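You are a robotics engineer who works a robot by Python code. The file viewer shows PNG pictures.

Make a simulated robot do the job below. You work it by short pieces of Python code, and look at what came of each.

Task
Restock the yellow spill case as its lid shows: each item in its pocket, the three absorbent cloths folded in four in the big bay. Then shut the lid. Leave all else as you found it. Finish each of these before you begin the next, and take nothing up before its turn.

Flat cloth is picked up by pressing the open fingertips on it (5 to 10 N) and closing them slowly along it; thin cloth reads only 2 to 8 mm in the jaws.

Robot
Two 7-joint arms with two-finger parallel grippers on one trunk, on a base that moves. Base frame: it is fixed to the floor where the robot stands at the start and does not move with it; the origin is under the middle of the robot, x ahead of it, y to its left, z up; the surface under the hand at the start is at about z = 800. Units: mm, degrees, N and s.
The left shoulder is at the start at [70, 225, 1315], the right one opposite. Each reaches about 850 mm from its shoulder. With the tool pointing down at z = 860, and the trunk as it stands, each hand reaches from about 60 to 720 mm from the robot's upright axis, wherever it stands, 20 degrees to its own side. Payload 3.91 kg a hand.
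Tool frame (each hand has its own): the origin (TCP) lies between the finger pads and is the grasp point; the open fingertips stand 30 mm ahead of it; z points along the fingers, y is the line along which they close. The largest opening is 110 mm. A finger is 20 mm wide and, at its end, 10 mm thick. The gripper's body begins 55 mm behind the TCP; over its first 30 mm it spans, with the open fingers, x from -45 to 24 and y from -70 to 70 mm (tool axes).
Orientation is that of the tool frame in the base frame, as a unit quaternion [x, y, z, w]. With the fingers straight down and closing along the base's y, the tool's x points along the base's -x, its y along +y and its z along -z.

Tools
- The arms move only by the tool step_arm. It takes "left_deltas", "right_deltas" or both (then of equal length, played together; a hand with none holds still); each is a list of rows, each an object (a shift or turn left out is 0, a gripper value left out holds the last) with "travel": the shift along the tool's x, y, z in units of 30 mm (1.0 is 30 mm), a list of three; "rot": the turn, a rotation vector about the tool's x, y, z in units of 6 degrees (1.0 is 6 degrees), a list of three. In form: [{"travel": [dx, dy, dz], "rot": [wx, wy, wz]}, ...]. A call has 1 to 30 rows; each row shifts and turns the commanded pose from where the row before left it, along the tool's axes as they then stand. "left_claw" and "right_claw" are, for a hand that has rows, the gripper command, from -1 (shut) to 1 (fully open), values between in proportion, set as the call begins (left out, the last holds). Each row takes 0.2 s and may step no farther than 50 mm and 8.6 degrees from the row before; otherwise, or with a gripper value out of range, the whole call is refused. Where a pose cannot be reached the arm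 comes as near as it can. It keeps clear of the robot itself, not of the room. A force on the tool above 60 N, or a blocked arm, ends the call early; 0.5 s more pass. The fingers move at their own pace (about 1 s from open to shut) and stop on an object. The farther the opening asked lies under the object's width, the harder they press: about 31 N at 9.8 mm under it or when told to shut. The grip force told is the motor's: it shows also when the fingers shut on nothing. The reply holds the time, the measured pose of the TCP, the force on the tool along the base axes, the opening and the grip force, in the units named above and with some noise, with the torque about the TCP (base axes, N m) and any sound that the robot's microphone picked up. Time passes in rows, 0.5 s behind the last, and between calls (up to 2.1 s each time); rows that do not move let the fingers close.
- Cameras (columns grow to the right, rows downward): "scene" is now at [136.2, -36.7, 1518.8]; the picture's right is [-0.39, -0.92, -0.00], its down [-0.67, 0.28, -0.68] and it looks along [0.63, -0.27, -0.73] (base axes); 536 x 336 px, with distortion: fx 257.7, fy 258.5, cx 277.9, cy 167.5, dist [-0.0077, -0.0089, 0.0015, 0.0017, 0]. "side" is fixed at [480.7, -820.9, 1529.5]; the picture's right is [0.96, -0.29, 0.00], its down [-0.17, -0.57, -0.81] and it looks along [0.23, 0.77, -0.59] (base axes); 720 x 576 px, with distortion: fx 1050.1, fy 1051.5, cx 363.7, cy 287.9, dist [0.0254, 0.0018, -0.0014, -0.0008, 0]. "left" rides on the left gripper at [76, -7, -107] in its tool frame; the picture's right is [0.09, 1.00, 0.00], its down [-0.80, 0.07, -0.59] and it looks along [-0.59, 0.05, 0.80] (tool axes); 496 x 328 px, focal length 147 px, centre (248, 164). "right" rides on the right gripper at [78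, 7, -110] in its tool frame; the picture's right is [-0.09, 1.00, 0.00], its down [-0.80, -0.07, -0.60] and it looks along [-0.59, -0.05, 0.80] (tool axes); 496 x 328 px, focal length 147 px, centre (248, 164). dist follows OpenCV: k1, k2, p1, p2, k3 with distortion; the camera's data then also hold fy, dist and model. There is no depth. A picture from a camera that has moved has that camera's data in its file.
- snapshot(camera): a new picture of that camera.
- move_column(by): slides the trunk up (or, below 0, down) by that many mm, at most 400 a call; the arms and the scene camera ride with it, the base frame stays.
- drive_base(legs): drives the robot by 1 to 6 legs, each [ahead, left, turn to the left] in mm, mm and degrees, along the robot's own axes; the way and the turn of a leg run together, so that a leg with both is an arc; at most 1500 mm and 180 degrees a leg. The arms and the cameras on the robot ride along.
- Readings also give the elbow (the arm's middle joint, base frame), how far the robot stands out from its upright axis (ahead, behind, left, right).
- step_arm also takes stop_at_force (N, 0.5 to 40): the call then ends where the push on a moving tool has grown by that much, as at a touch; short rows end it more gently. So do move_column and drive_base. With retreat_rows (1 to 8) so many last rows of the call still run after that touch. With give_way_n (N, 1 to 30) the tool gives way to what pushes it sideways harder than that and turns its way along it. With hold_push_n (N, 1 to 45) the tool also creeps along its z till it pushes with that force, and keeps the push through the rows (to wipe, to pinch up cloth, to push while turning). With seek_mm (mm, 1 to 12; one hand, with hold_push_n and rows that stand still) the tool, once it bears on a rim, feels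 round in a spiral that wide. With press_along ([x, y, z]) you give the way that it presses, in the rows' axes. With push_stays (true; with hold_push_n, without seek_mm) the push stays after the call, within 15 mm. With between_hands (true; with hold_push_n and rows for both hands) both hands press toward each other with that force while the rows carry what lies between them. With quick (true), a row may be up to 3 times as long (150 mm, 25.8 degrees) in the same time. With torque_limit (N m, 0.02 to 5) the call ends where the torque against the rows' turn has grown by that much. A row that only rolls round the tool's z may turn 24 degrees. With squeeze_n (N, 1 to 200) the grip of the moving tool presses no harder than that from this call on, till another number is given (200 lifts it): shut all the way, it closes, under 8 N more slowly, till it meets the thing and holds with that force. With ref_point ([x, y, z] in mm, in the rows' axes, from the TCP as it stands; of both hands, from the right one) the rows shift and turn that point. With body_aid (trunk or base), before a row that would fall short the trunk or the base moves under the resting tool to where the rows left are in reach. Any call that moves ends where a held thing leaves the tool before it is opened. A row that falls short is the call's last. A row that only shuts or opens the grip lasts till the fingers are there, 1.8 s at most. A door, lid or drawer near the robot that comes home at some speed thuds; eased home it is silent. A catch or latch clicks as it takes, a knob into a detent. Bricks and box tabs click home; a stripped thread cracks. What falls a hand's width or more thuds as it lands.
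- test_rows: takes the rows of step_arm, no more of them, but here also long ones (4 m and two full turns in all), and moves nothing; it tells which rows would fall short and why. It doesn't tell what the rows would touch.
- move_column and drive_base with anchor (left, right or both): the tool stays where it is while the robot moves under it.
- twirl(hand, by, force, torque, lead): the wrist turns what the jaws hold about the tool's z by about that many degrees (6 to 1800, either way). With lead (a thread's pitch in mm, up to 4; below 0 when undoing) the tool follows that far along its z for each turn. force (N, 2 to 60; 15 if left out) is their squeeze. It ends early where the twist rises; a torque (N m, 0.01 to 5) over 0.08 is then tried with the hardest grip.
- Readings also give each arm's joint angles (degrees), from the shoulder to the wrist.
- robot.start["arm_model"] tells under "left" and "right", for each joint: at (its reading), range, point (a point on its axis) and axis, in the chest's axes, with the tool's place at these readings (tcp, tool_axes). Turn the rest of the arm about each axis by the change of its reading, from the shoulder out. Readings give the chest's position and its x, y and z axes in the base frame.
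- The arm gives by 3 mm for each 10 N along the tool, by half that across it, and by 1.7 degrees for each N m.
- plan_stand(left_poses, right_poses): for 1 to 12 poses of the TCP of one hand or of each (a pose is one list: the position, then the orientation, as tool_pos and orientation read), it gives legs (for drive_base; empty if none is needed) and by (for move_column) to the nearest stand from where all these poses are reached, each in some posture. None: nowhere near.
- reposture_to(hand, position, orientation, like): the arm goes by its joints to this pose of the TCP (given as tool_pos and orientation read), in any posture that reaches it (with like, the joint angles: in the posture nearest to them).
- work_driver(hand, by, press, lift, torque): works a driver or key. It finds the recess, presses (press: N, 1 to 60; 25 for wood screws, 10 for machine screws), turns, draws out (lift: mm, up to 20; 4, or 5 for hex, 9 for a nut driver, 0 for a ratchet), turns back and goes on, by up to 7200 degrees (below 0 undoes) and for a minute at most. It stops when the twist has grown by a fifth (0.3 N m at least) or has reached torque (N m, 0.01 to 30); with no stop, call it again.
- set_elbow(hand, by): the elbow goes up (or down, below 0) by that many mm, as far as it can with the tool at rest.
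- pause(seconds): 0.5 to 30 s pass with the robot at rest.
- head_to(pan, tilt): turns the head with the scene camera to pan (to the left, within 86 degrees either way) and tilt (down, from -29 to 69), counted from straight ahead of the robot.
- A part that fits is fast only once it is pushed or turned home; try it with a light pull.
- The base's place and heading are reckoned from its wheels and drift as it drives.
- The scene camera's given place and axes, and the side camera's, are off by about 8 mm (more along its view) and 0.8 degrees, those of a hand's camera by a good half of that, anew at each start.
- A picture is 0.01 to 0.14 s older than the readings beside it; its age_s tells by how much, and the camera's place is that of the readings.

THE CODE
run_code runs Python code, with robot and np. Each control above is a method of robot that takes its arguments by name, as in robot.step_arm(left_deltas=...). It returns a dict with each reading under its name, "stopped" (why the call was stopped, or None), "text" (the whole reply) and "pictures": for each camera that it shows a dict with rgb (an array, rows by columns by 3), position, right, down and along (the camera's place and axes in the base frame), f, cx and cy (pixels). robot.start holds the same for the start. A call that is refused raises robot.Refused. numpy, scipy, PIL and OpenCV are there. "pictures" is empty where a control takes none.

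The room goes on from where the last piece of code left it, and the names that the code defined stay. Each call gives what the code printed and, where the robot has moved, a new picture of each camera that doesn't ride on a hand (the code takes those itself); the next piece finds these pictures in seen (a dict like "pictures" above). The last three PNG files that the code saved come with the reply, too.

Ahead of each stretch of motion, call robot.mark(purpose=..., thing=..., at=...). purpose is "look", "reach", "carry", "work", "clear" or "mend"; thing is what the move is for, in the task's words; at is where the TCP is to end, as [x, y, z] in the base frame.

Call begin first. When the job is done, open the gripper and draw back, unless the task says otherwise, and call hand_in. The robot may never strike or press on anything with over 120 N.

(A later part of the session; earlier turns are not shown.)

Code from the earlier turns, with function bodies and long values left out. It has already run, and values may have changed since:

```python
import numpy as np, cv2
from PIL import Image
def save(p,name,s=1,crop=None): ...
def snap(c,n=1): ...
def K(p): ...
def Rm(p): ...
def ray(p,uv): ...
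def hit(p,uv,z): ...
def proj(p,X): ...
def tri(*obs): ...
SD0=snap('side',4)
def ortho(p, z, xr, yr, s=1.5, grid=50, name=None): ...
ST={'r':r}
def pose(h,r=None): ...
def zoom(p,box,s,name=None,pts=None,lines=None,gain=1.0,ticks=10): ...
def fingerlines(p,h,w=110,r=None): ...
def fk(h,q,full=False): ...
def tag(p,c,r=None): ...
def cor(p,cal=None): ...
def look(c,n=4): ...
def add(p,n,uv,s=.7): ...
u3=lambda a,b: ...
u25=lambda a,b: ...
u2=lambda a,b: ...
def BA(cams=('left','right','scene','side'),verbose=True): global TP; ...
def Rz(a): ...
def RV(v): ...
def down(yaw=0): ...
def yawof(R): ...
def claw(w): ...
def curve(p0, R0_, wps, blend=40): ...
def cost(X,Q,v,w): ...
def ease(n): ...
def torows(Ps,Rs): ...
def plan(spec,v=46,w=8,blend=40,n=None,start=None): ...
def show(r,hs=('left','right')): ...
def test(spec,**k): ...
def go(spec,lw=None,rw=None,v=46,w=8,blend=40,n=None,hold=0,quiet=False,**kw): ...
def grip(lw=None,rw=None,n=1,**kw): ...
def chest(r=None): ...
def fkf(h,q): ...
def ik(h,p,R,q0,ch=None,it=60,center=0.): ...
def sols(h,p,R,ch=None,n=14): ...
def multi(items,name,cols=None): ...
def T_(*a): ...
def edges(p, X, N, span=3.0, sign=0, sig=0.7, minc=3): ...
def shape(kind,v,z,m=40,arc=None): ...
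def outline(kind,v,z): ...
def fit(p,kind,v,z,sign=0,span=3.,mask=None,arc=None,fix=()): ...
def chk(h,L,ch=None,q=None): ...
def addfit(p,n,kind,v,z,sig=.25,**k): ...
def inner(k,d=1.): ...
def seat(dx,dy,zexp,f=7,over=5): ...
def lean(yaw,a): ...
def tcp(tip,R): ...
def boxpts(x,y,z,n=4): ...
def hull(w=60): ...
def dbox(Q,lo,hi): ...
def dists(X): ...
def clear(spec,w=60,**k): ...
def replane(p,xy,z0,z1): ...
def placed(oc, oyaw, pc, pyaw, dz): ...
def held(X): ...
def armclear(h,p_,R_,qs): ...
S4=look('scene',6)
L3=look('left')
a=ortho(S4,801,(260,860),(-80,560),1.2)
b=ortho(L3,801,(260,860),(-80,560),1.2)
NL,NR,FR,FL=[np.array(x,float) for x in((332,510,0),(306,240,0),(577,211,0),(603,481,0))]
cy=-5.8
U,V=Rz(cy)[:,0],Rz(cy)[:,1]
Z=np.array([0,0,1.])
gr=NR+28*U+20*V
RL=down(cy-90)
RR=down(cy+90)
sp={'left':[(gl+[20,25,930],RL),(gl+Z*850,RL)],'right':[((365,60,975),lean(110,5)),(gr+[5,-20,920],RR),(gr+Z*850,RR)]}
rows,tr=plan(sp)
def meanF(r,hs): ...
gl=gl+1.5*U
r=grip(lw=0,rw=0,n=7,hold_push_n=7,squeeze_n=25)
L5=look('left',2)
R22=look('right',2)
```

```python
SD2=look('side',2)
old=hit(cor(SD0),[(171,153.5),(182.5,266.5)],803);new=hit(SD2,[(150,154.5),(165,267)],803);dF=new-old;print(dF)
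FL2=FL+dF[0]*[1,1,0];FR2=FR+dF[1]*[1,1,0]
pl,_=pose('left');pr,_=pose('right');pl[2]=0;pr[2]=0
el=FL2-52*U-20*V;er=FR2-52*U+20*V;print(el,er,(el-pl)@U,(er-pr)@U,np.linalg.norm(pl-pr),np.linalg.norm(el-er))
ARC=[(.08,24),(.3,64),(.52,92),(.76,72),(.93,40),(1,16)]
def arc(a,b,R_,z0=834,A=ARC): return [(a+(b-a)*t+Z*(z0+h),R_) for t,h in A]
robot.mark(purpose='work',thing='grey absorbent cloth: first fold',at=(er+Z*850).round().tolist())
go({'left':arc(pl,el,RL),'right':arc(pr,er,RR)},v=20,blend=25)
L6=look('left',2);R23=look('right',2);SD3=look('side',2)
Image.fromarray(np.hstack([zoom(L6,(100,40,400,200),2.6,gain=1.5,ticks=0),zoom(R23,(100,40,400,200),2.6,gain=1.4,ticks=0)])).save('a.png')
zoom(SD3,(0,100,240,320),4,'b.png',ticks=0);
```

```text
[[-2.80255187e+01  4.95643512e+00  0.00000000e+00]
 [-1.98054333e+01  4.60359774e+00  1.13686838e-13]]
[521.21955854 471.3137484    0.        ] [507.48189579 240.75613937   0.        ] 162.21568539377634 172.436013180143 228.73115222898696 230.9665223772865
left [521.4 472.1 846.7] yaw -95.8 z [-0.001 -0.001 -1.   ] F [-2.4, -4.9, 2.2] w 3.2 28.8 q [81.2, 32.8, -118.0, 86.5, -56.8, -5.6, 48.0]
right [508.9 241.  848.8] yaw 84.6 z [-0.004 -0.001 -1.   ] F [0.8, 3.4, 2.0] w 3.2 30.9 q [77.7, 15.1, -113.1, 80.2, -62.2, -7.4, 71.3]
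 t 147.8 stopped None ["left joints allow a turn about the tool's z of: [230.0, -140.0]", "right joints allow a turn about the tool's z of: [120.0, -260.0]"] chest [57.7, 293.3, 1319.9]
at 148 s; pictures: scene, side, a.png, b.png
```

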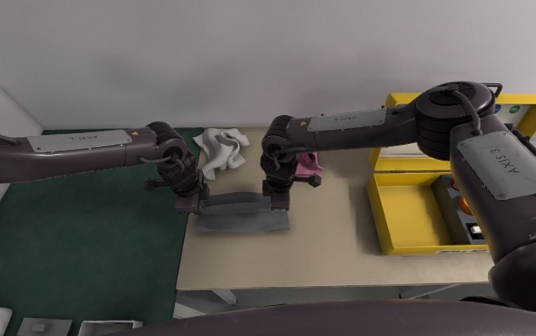

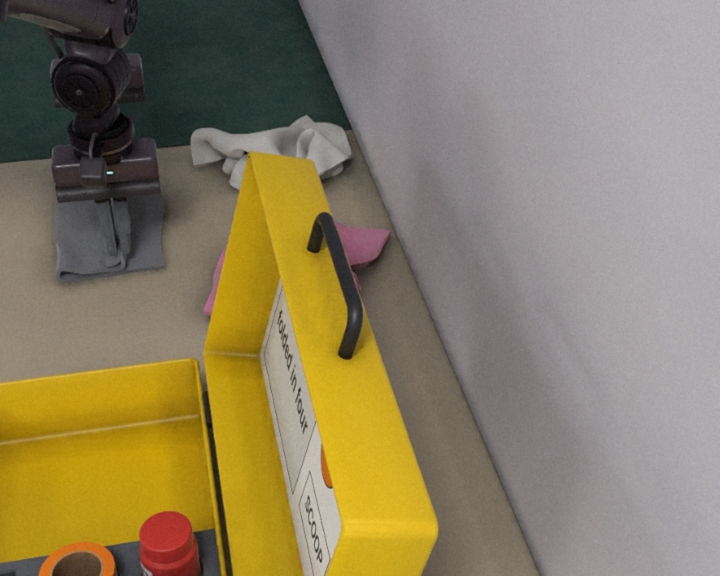

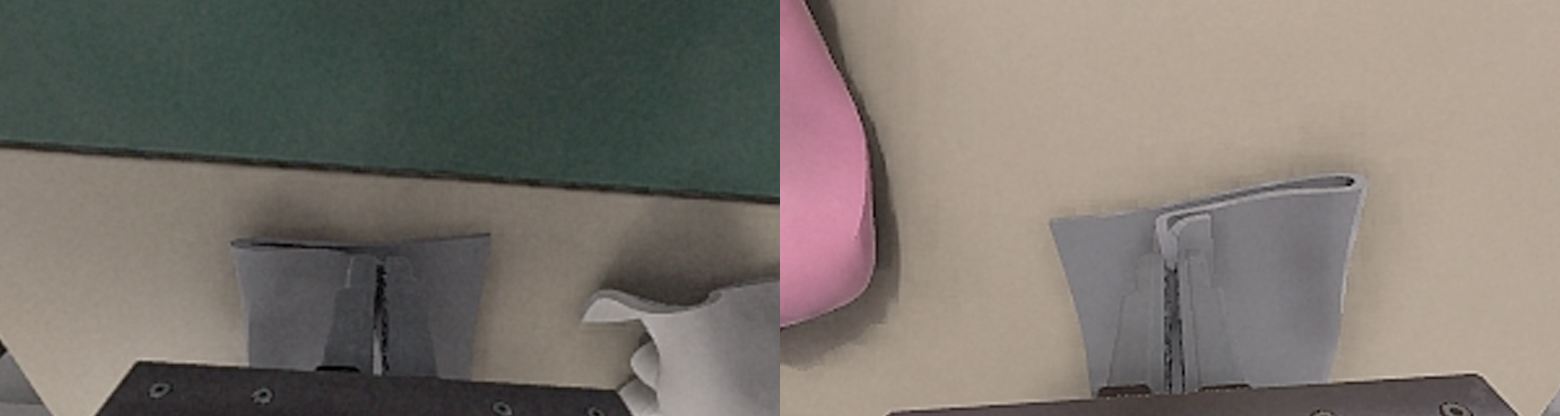

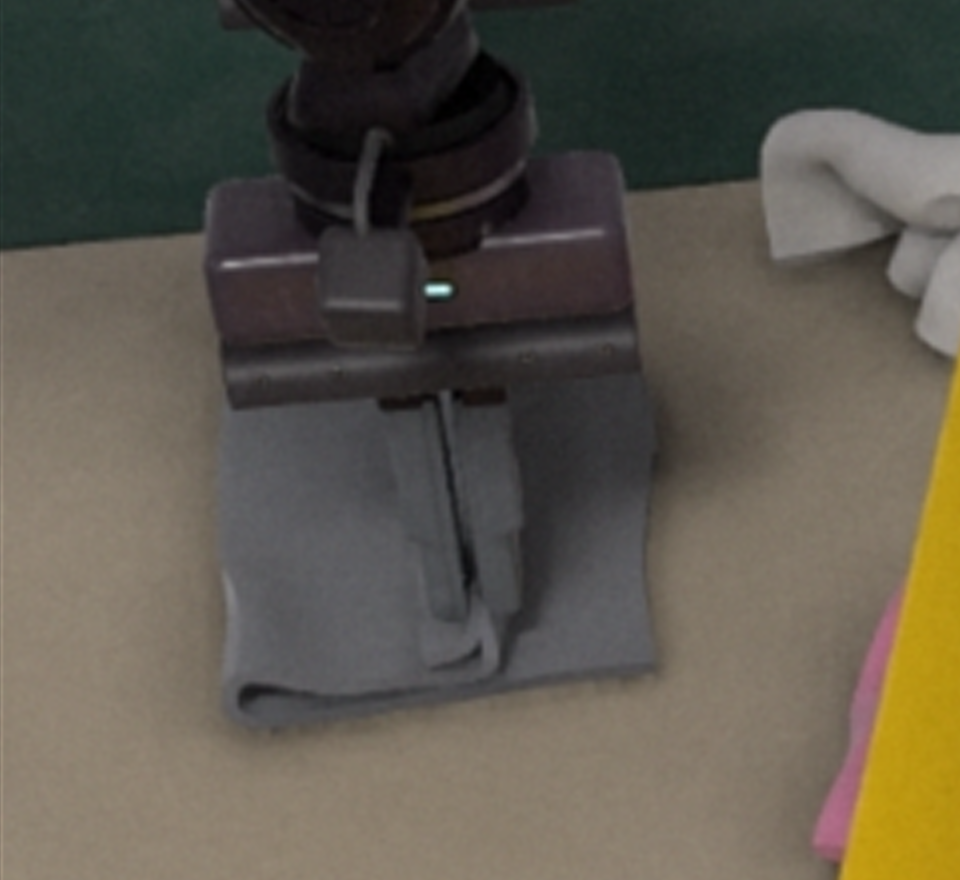

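```python
pl,_=pose('left');pr,_=pose('right')
robot.mark(purpose='clear',thing='grey absorbent cloth: let the hem fall',at=(pr+25*U).round().tolist())
go({'left':[(pl+22*U,RL)],'right':[(pr+22*U,RR)]},lw=64,rw=64,n=5)
def views(name='a.png',box=(120,50,380,200),s=3):
    global LL,RRp,SDp,SCp
    LL=look('left',2);RRp=look('right',2);SDp=look('side',2);SCp=look('scene',4)
    Image.fromarray(np.hstack([zoom(LL,box,s,gain=1.5,ticks=0),zoom(RRp,box,s,gain=1.3,ticks=0)])).save(name)
views();zoom(SDp,(0,100,240,320),4,'b.png',ticks=0);
```

```text
left [542.6 470.6 846.4] yaw -95.8 z [ 0.     0.008 -1.   ] F [-2.7, 0.6, 0.5] w 64.1 0.1 q [81.0, 30.0, -117.5, 81.3, -57.6, -3.7, 46.4]
right [529.2 238.1 846.8] yaw 84.0 z [-0.002 -0.007 -1.   ] F [0.9, -0.1, -0.6] w 64.4 0.0 q [77.6, 13.6, -113.1, 75.3, -62.2, -5.7, 68.9]
 t 149.3 stopped None ["left joints allow a turn about the tool's z of: [230.0, -140.0]", "right joints allow a turn about the tool's z of: [120.0, -260.0]"] chest [58.1, 293.2, 1319.8]
at 150 s; pictures: scene, side, a.png, b.png
```

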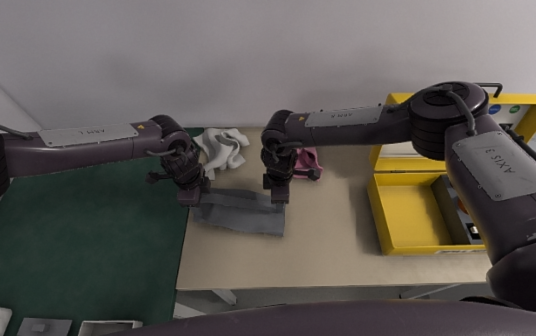

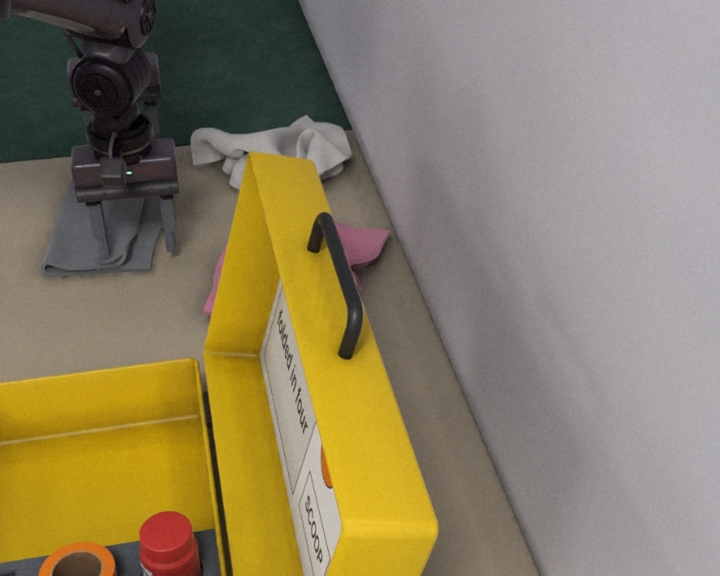

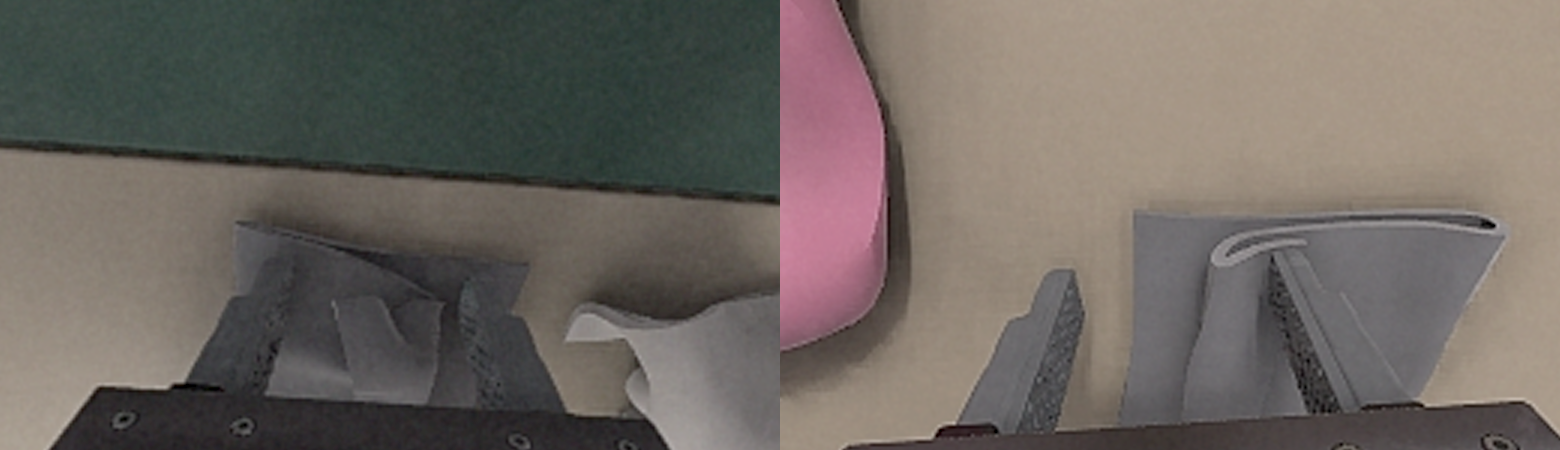

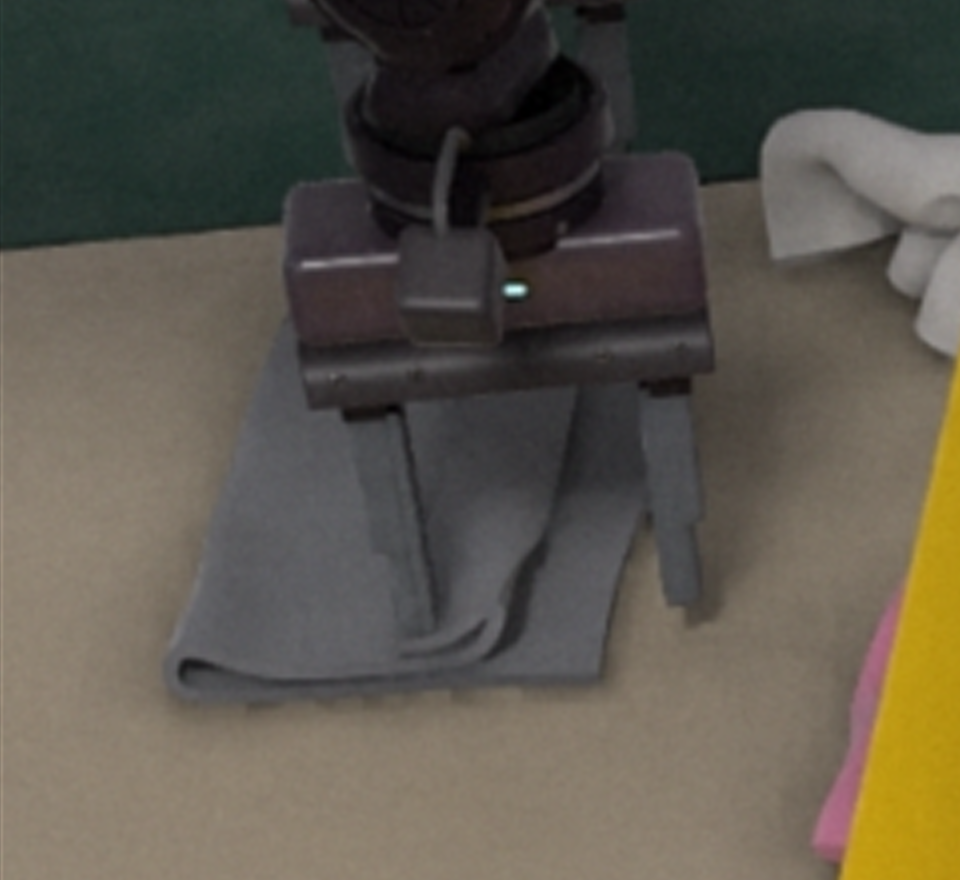

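```python
Image.fromarray(np.hstack([zoom(LL,(190,110,310,195),6.5,gain=2,ticks=10),zoom(RRp,(220,105,340,190),6.5,gain=1.3,ticks=10)])).save('a.png')
zoom(SCp,(170,170,310,250),9,'b.png',gain=1.6);
```

```text
at 150 s; pictures: a.png, b.png
```

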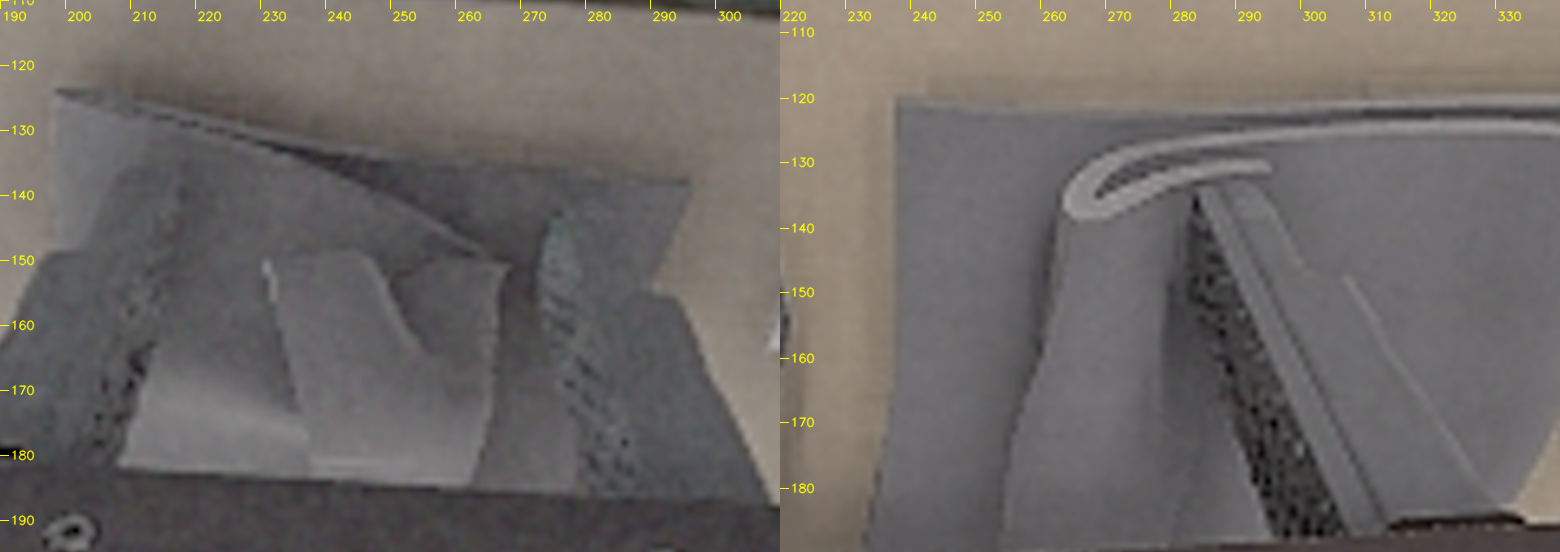

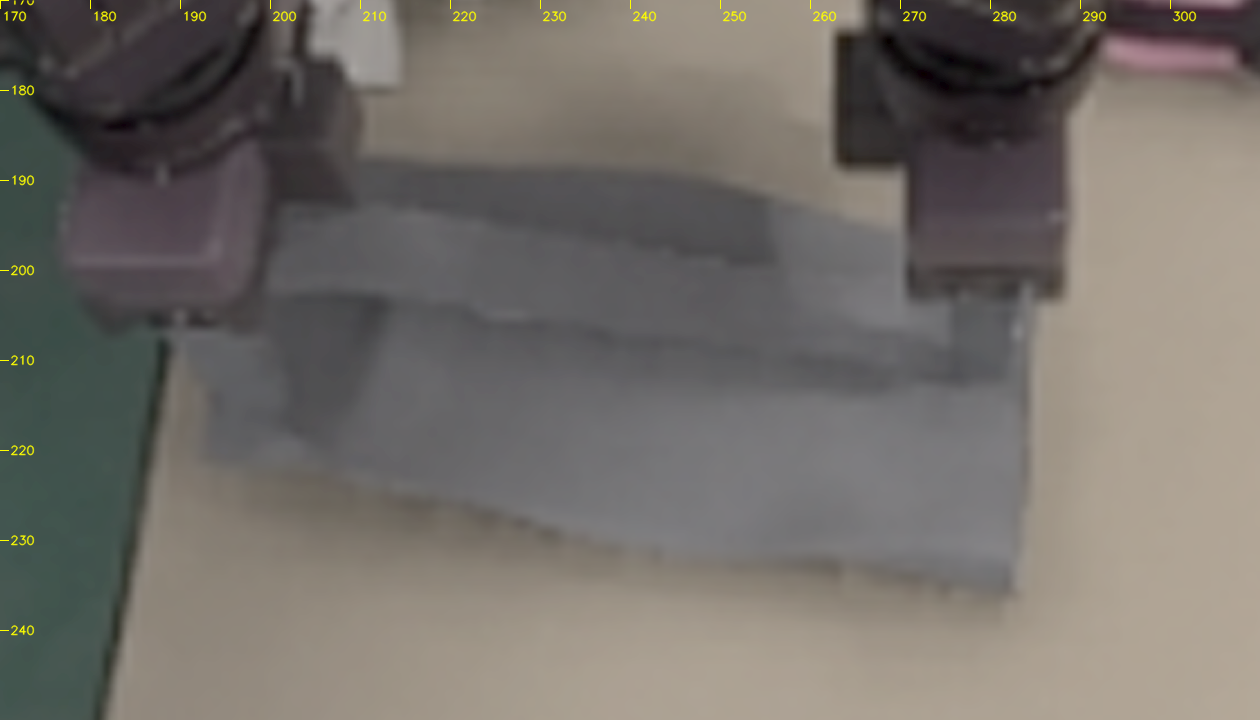

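```python
pl,_=pose('left');pr,_=pose('right')
robot.mark(purpose='mend',thing='grey absorbent cloth: turned-back hem',at=(pr-22*U+12*Z).round().tolist())
go({'left':[(pl+12*Z,RL),(pl+12*Z-10*V,RL)],'right':[(pr+14*Z,RR),(pr+14*Z-22*U+5*V,RR)]},v=10,blend=6)
views();zoom(SDp,(0,100,240,320),4,'b.png',ticks=0);zoom(SCp,(170,170,310,250),9,'c.png',gain=1.6);
```

```text
left [542.4 460.8 858.6] yaw -95.7 z [-0.003  0.    -1.   ] F [-2.4, -0.1, 1.1] w 64.1 0.0 q [82.5, 29.6, -117.5, 82.8, -58.2, -2.9, 48.2]
right [508.5 244.8 861.5] yaw 84.0 z [-0.003  0.    -1.   ] F [3.1, -0.6, 0.5] w 64.4 0.1 q [78.4, 15.5, -111.5, 81.8, -63.9, -7.9, 72.7]
 t 151.0 stopped None ["left joints allow a turn about the tool's z of: [230.0, -140.0]", "right joints allow a turn about the tool's z of: [110.0, -260.0]"] chest [58.0, 293.1, 1320.5]
at 151 s; pictures: scene, side, a.png, b.png, c.png
```

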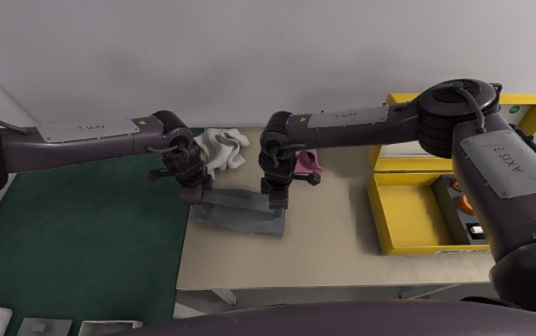

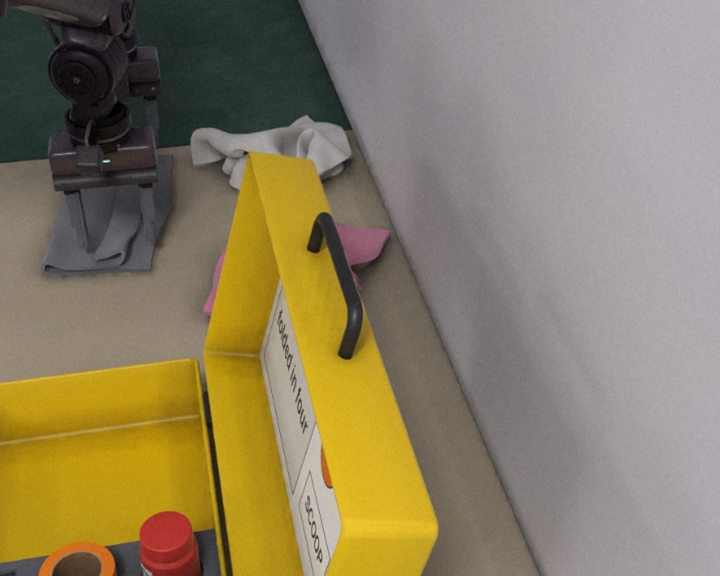

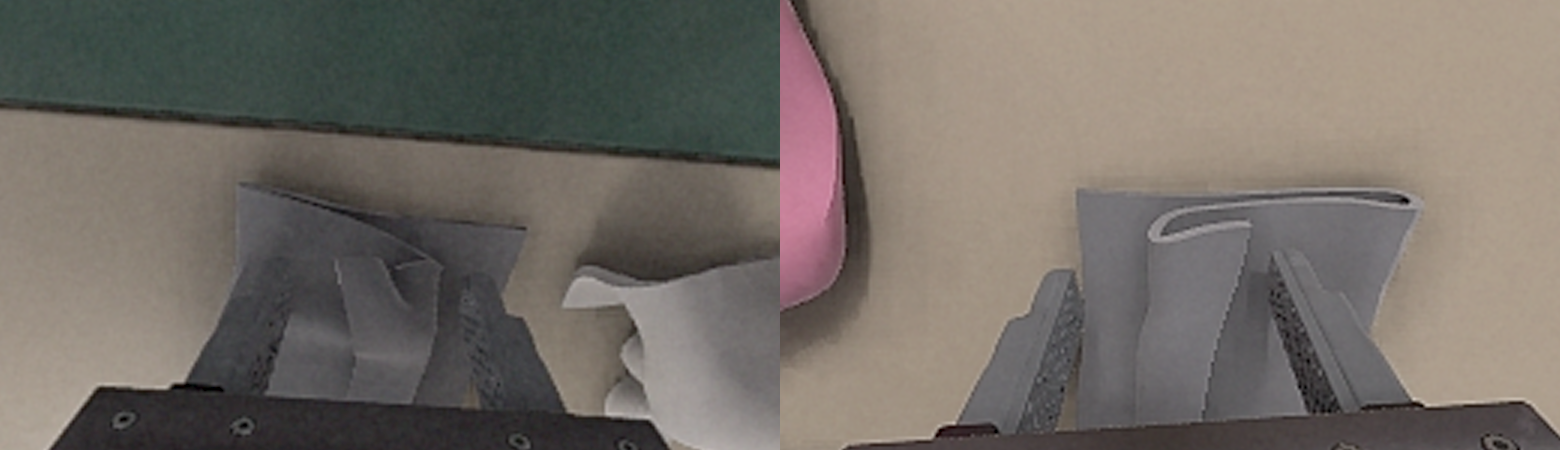

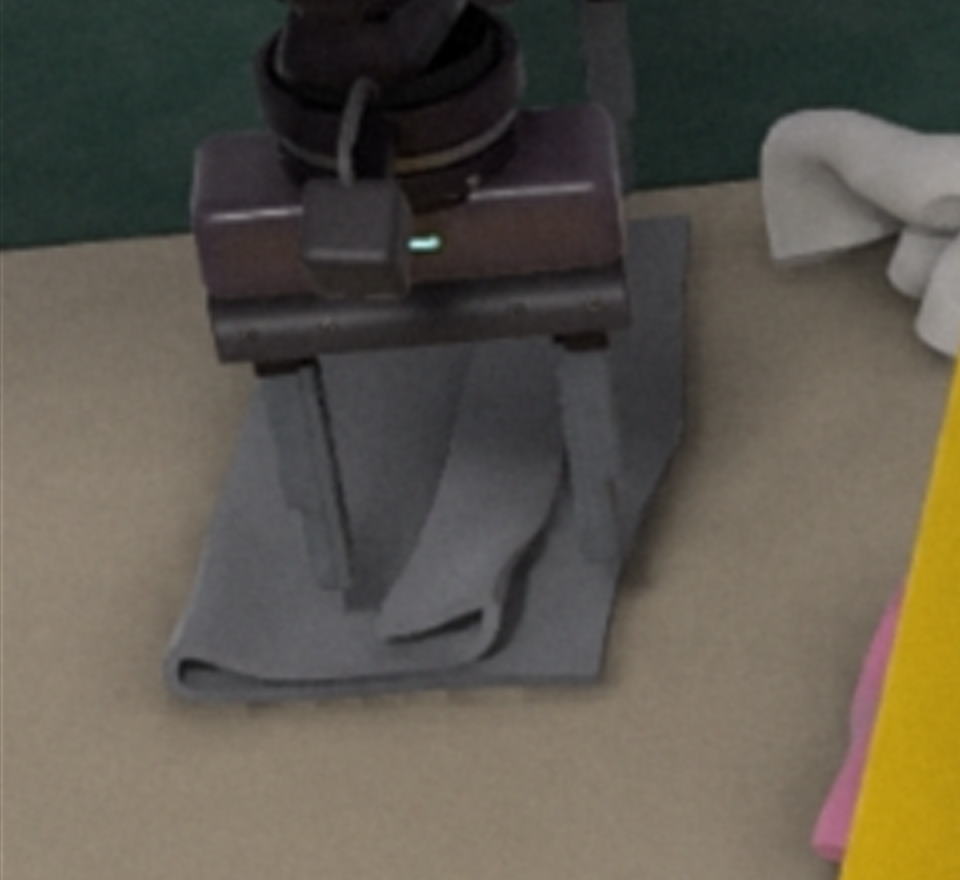

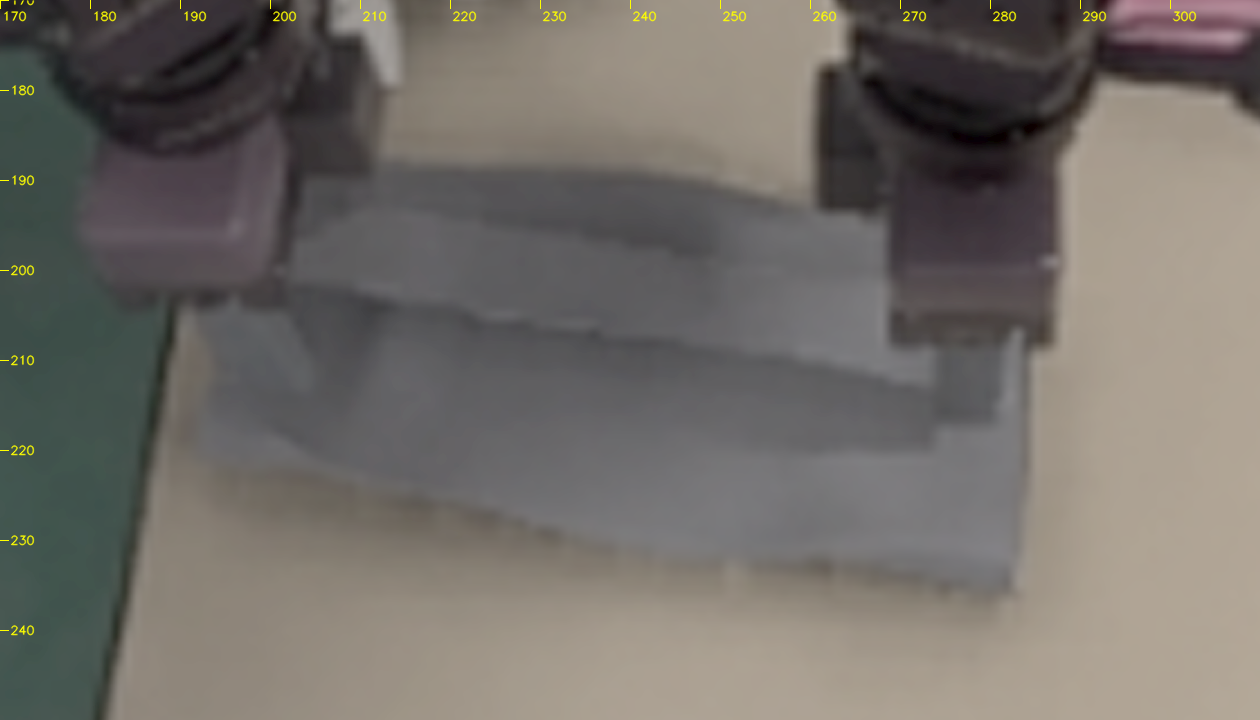

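```python
def gam(a,g=.6): return (255*(a/255.)**g).astype(np.uint8)
Image.fromarray(np.hstack([gam(ortho(LL,815,(440,620),(380,540),4.4,grid=20),.5),gam(ortho(RRp,812,(400,580),(180,340),4.4,grid=20),.8)])).save('a.png')
Image.fromarray(gam(ortho(SCp,812,(390,630),(190,530),4,grid=20))).save('b.png')
```

```text
at 151 s; pictures: a.png, b.png
```

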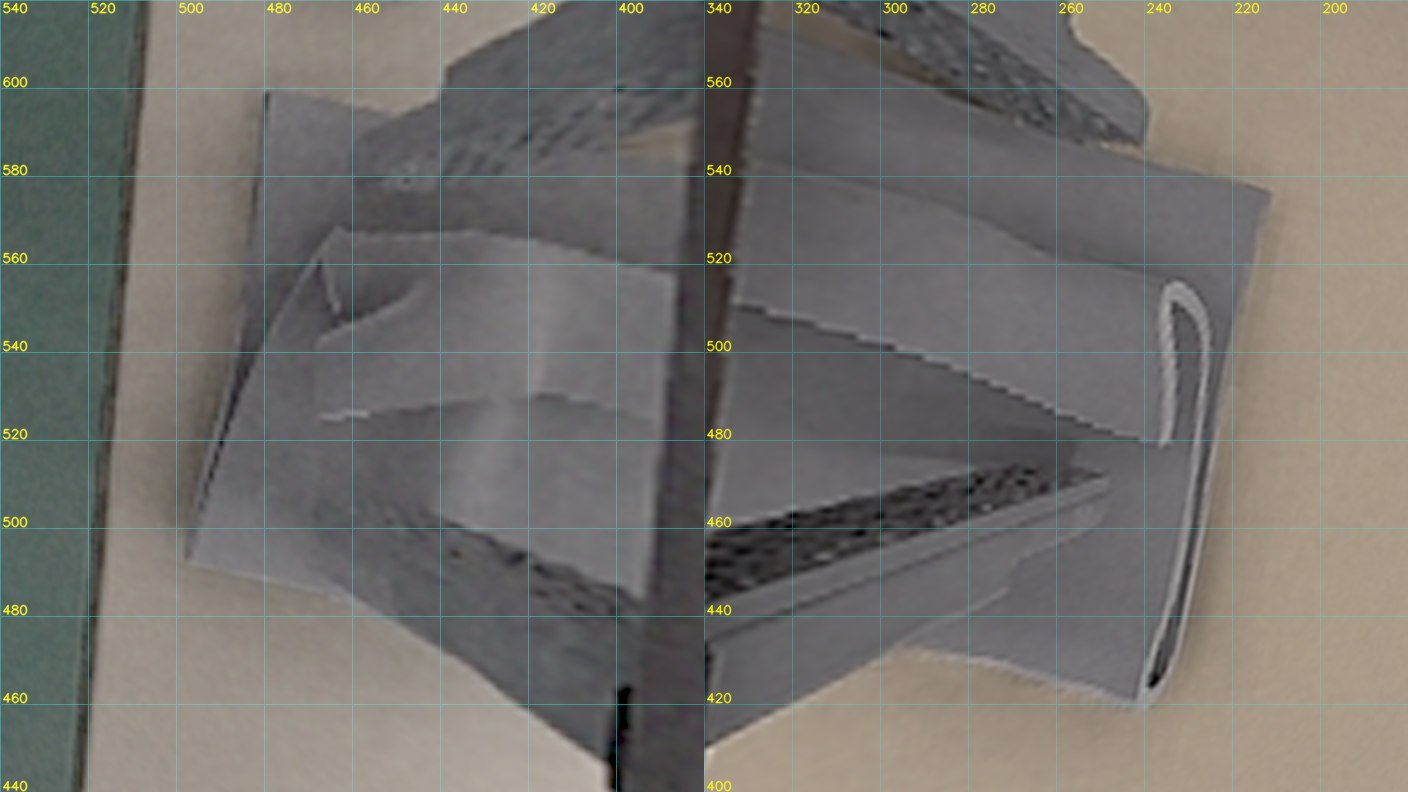

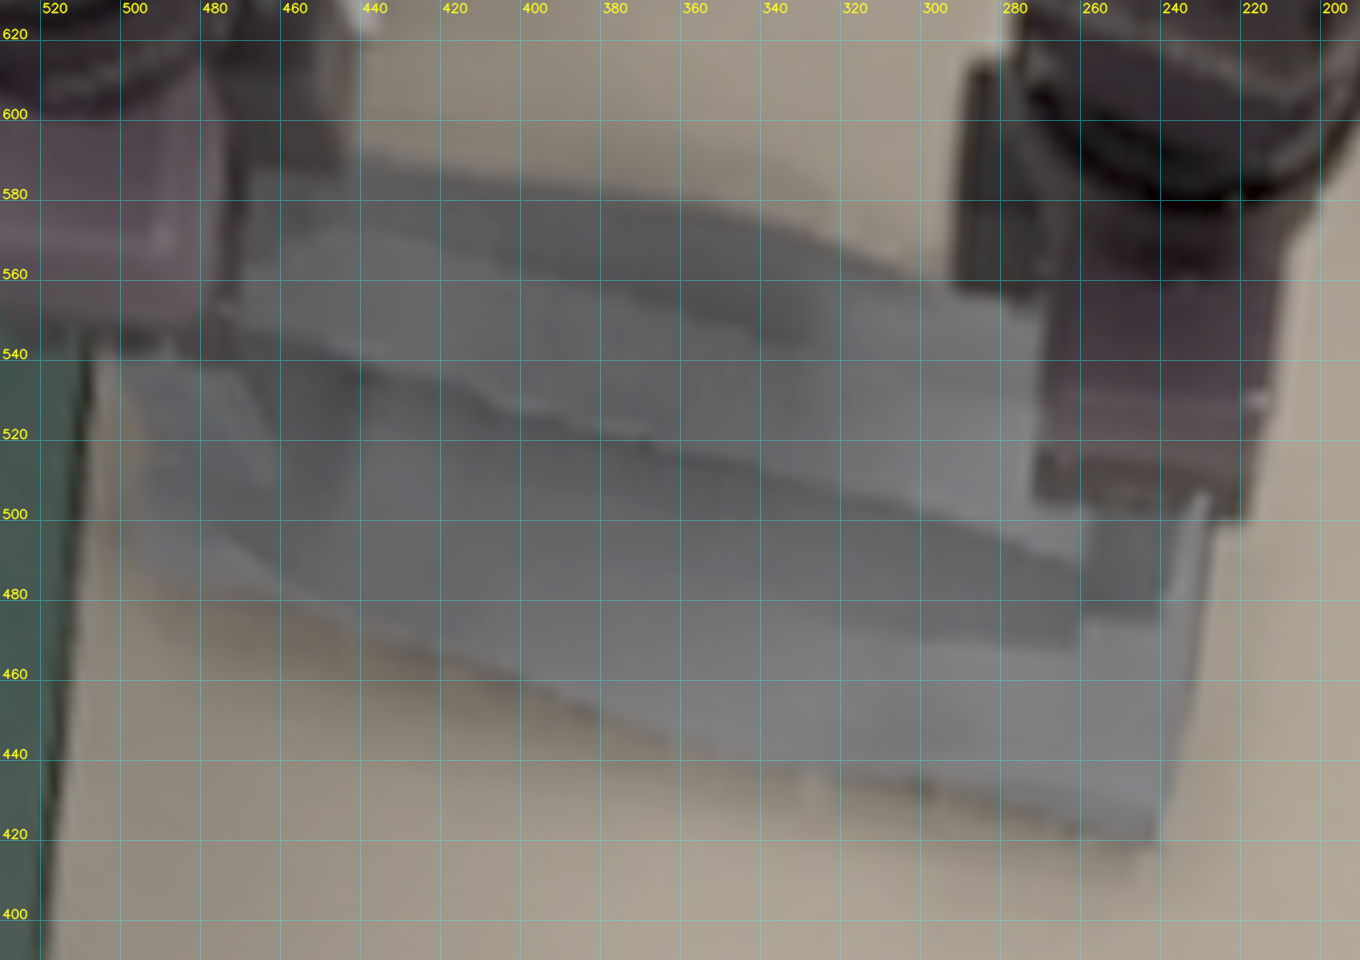

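```python
cy=-14;U,V=Rz(cy)[:,0],Rz(cy)[:,1]
T12=RV(-12*V);RL=T12@down(cy-90);RR=T12@down(cy+90)
def attip(e,R_,w=64): return np.array(e,float)-30*R_[:,2]+(w/2)*(T12@U)
hl=np.array([519.,410,0]);hr=np.array([476.,266,0])
def sweep(h0,R_): return [(attip(h0+Z*826,R_),R_),(attip(h0+Z*811.5,R_),R_),(attip(h0+30*U+Z*811.5,R_),R_),(attip(h0+55*U+Z*814,R_),R_),(attip(h0+72*U+Z*821,R_),R_)]
sl,sr=sweep(hl,RL),sweep(hr,RR)
go({'left':[(sl[0][0]+[0,20,6],None)]+sl[:2],'right':[(sr[0][0]+[0,-5,3],None)]+sr[:2]},v=14,blend=8)
views(box=(150,80,350,200),s=4)
go({'left':sl[2:],'right':sr[2:]},v=9,blend=8)
views('b.png');zoom(SDp,(0,100,240,320),4,'c.png',ticks=0);
```

```text
left [542.9 403.8 847.3] yaw -103.7 z [ 0.202 -0.051 -0.978] F [-1.6, -2.4, 1.2] w 64.1 0.0 q [80.9, 26.8, -119.2, 89.0, -48.1, -16.7, 46.3]
right [500.1 259.9 847.1] yaw 76.3 z [ 0.2   -0.045 -0.979] F [0.6, -0.6, 2.3] w 64.4 0.0 q [76.6, 12.9, -114.2, 86.8, -61.3, -23.7, 87.4]
 t 152.7 stopped None ["left joints allow a turn about the tool's z of: [230.0, -300.0]", "right joints allow a turn about the tool's z of: [280.0, -280.0]"] chest [57.7, 293.1, 1319.9]
left [612.8 386.1 857.1] yaw -103.7 z [ 0.202 -0.051 -0.978] F [-1.6, -0.6, -0.2] w 64.1 0.1 q [80.7, 18.5, -116.4, 72.1, -50.2, -8.0, 41.1]
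right [569.9 242.4 857.4] yaw 75.8 z [ 0.206 -0.048 -0.977] F [0.4, 0.3, 0.1] w 64.4 0.1 q [79.2, 12.1, -114.2, 75.7, -59.1, -16.2, 78.7]
 t 155.8 stopped None ["left joints allow a turn about the tool's z of: [230.0, -280.0]", "right joints allow a turn about the tool's z of: [260.0, -270.0]"] chest [58.4, 292.8, 1319.8]
at 156 s; pictures: scene, side, a.png, b.png, c.png
```

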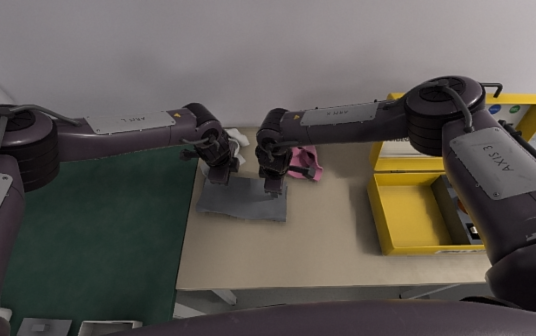

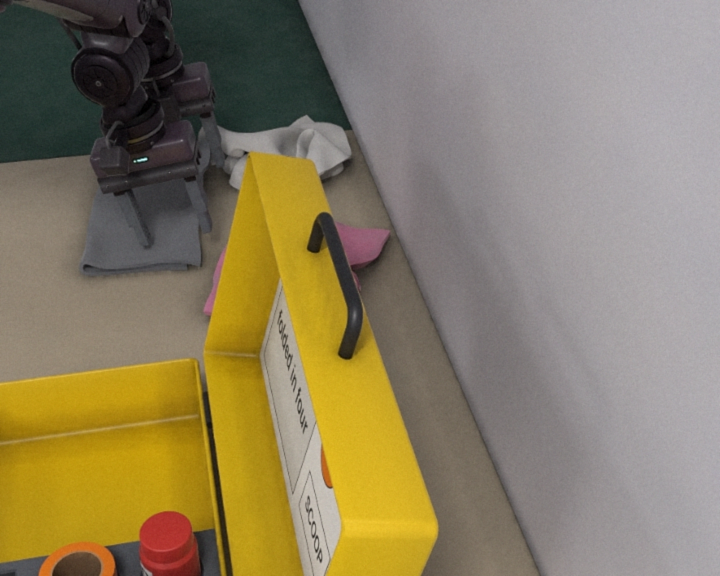

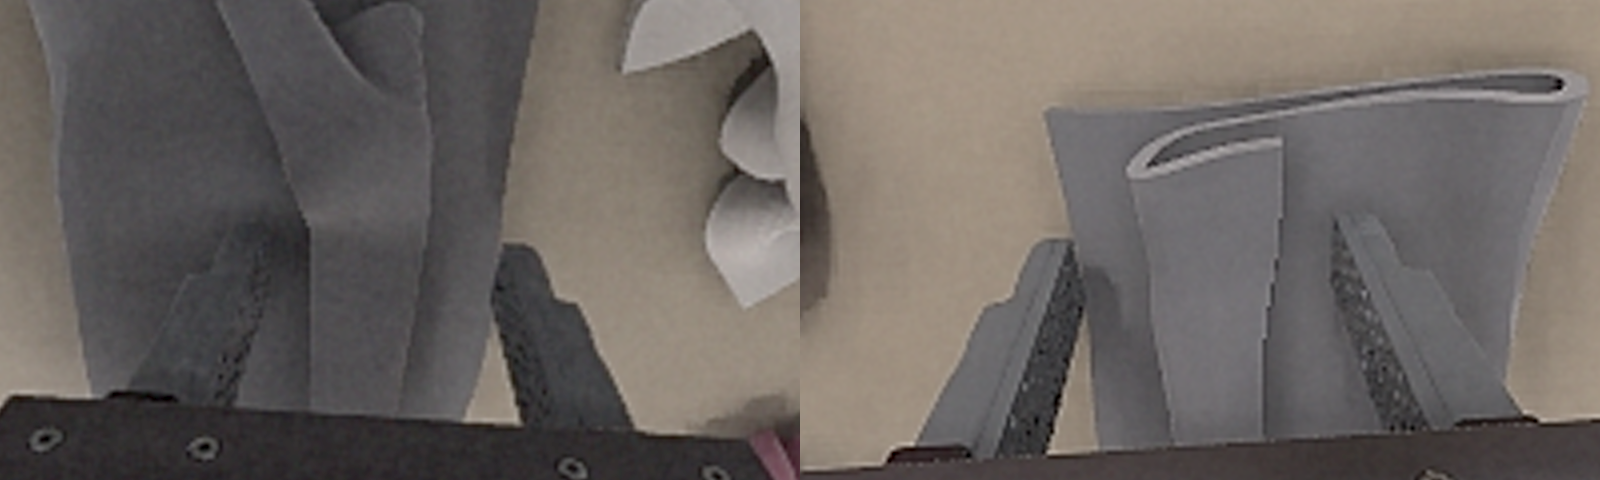

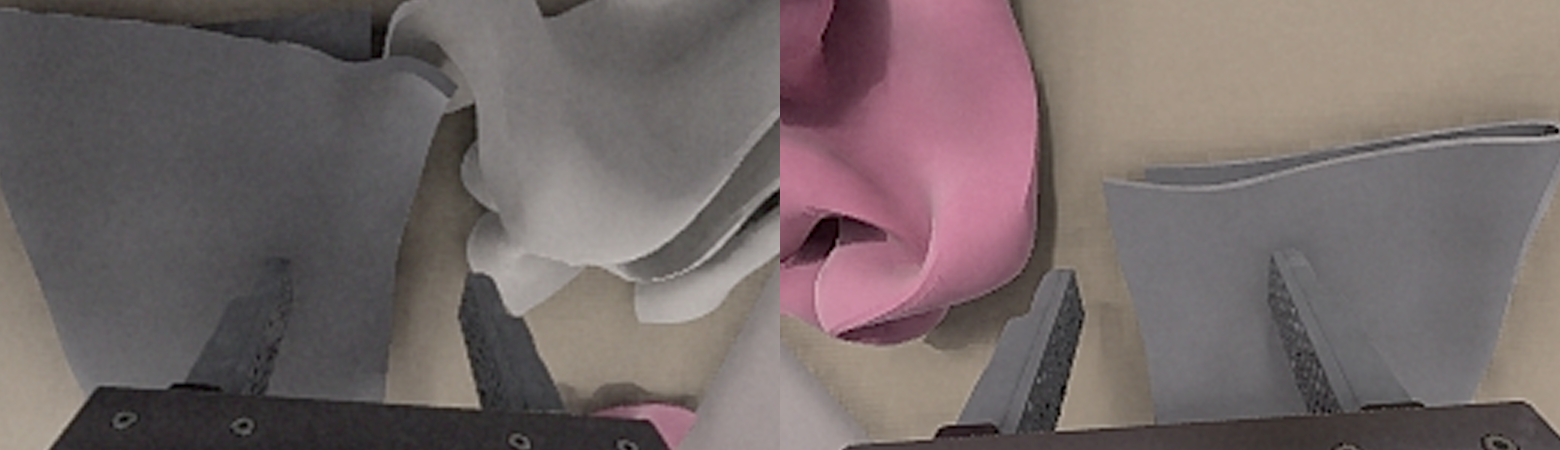

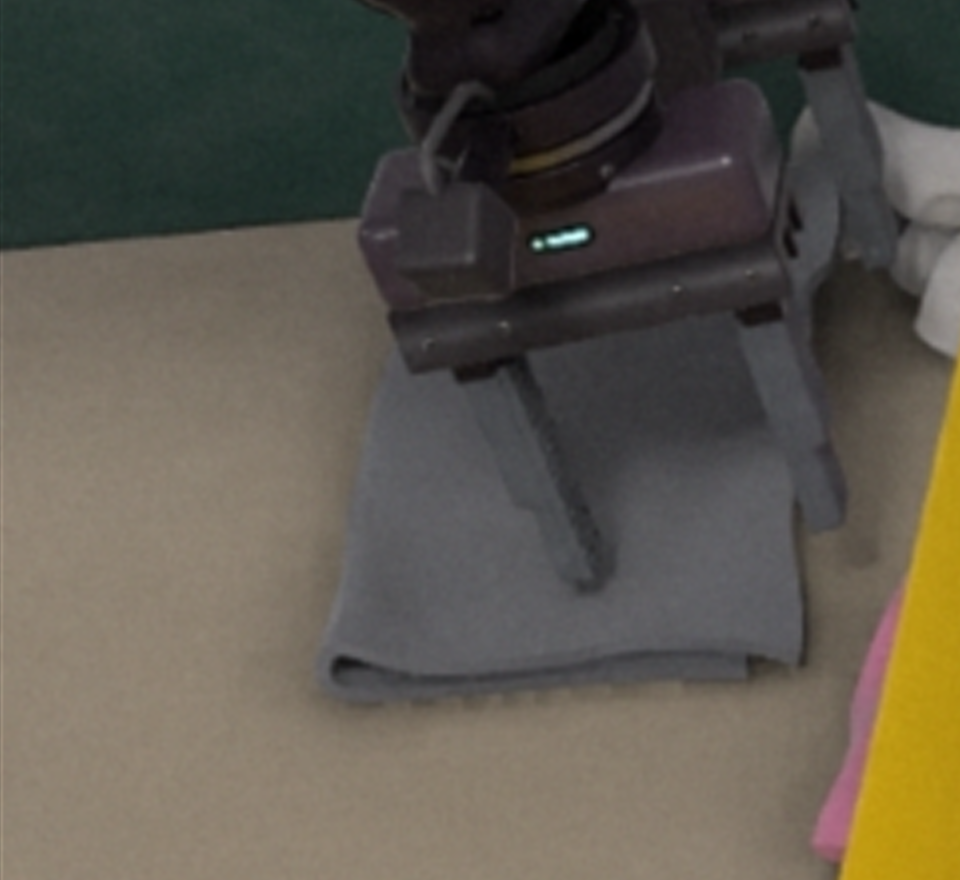

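```python
pl,Rl=pose('left');pr,Rr=pose('right')
robot.mark(purpose='reach',thing='grey absorbent cloth: middle of the strip',at=[555,345,838])
sp={'left':[(pl+[-10,5,55],Rl),((480,600,1000),down(-95))],'right':[(pr+[-5,0,50],Rr),((545,335,935),down(-12))]}
test(sp);go(sp,lw=50,rw=52,blend=25)
views(box=(60,20,440,220),s=2)
Image.fromarray(np.hstack([gam(ortho(LL,808,(430,680),(180,540),2.2,grid=20),.6),gam(ortho(RRp,808,(430,680),(180,540),2.2,grid=20),.8)])).save('b.png')
```

```text
14 rows: every row is in reach
left [480.8 601.8 999.8] yaw -95.7 z [ 0.003 -0.    -1.   ] F [-3.7, -1.4, -1.1] w 49.9 0.0 q [103.5, 63.9, -117.2, 110.6, -73.7, 0.0, 39.5]
right [545.1 336.3 934.6] yaw -12.0 z [ 0.002 -0.002 -1.   ] F [1.2, 0.6, 2.2] w 52.5 0.0 q [78.0, 0.8, -95.9, 64.8, -79.2, -8.5, 165.9]
 t 159.2 stopped None ["left joints allow a turn about the tool's z of: [210.0, -130.0]", "right joints allow a turn about the tool's z of: [10.0, -360.0]"] chest [57.6, 294.7, 1320.3]
at 159 s; pictures: scene, side, a.png, b.png
```

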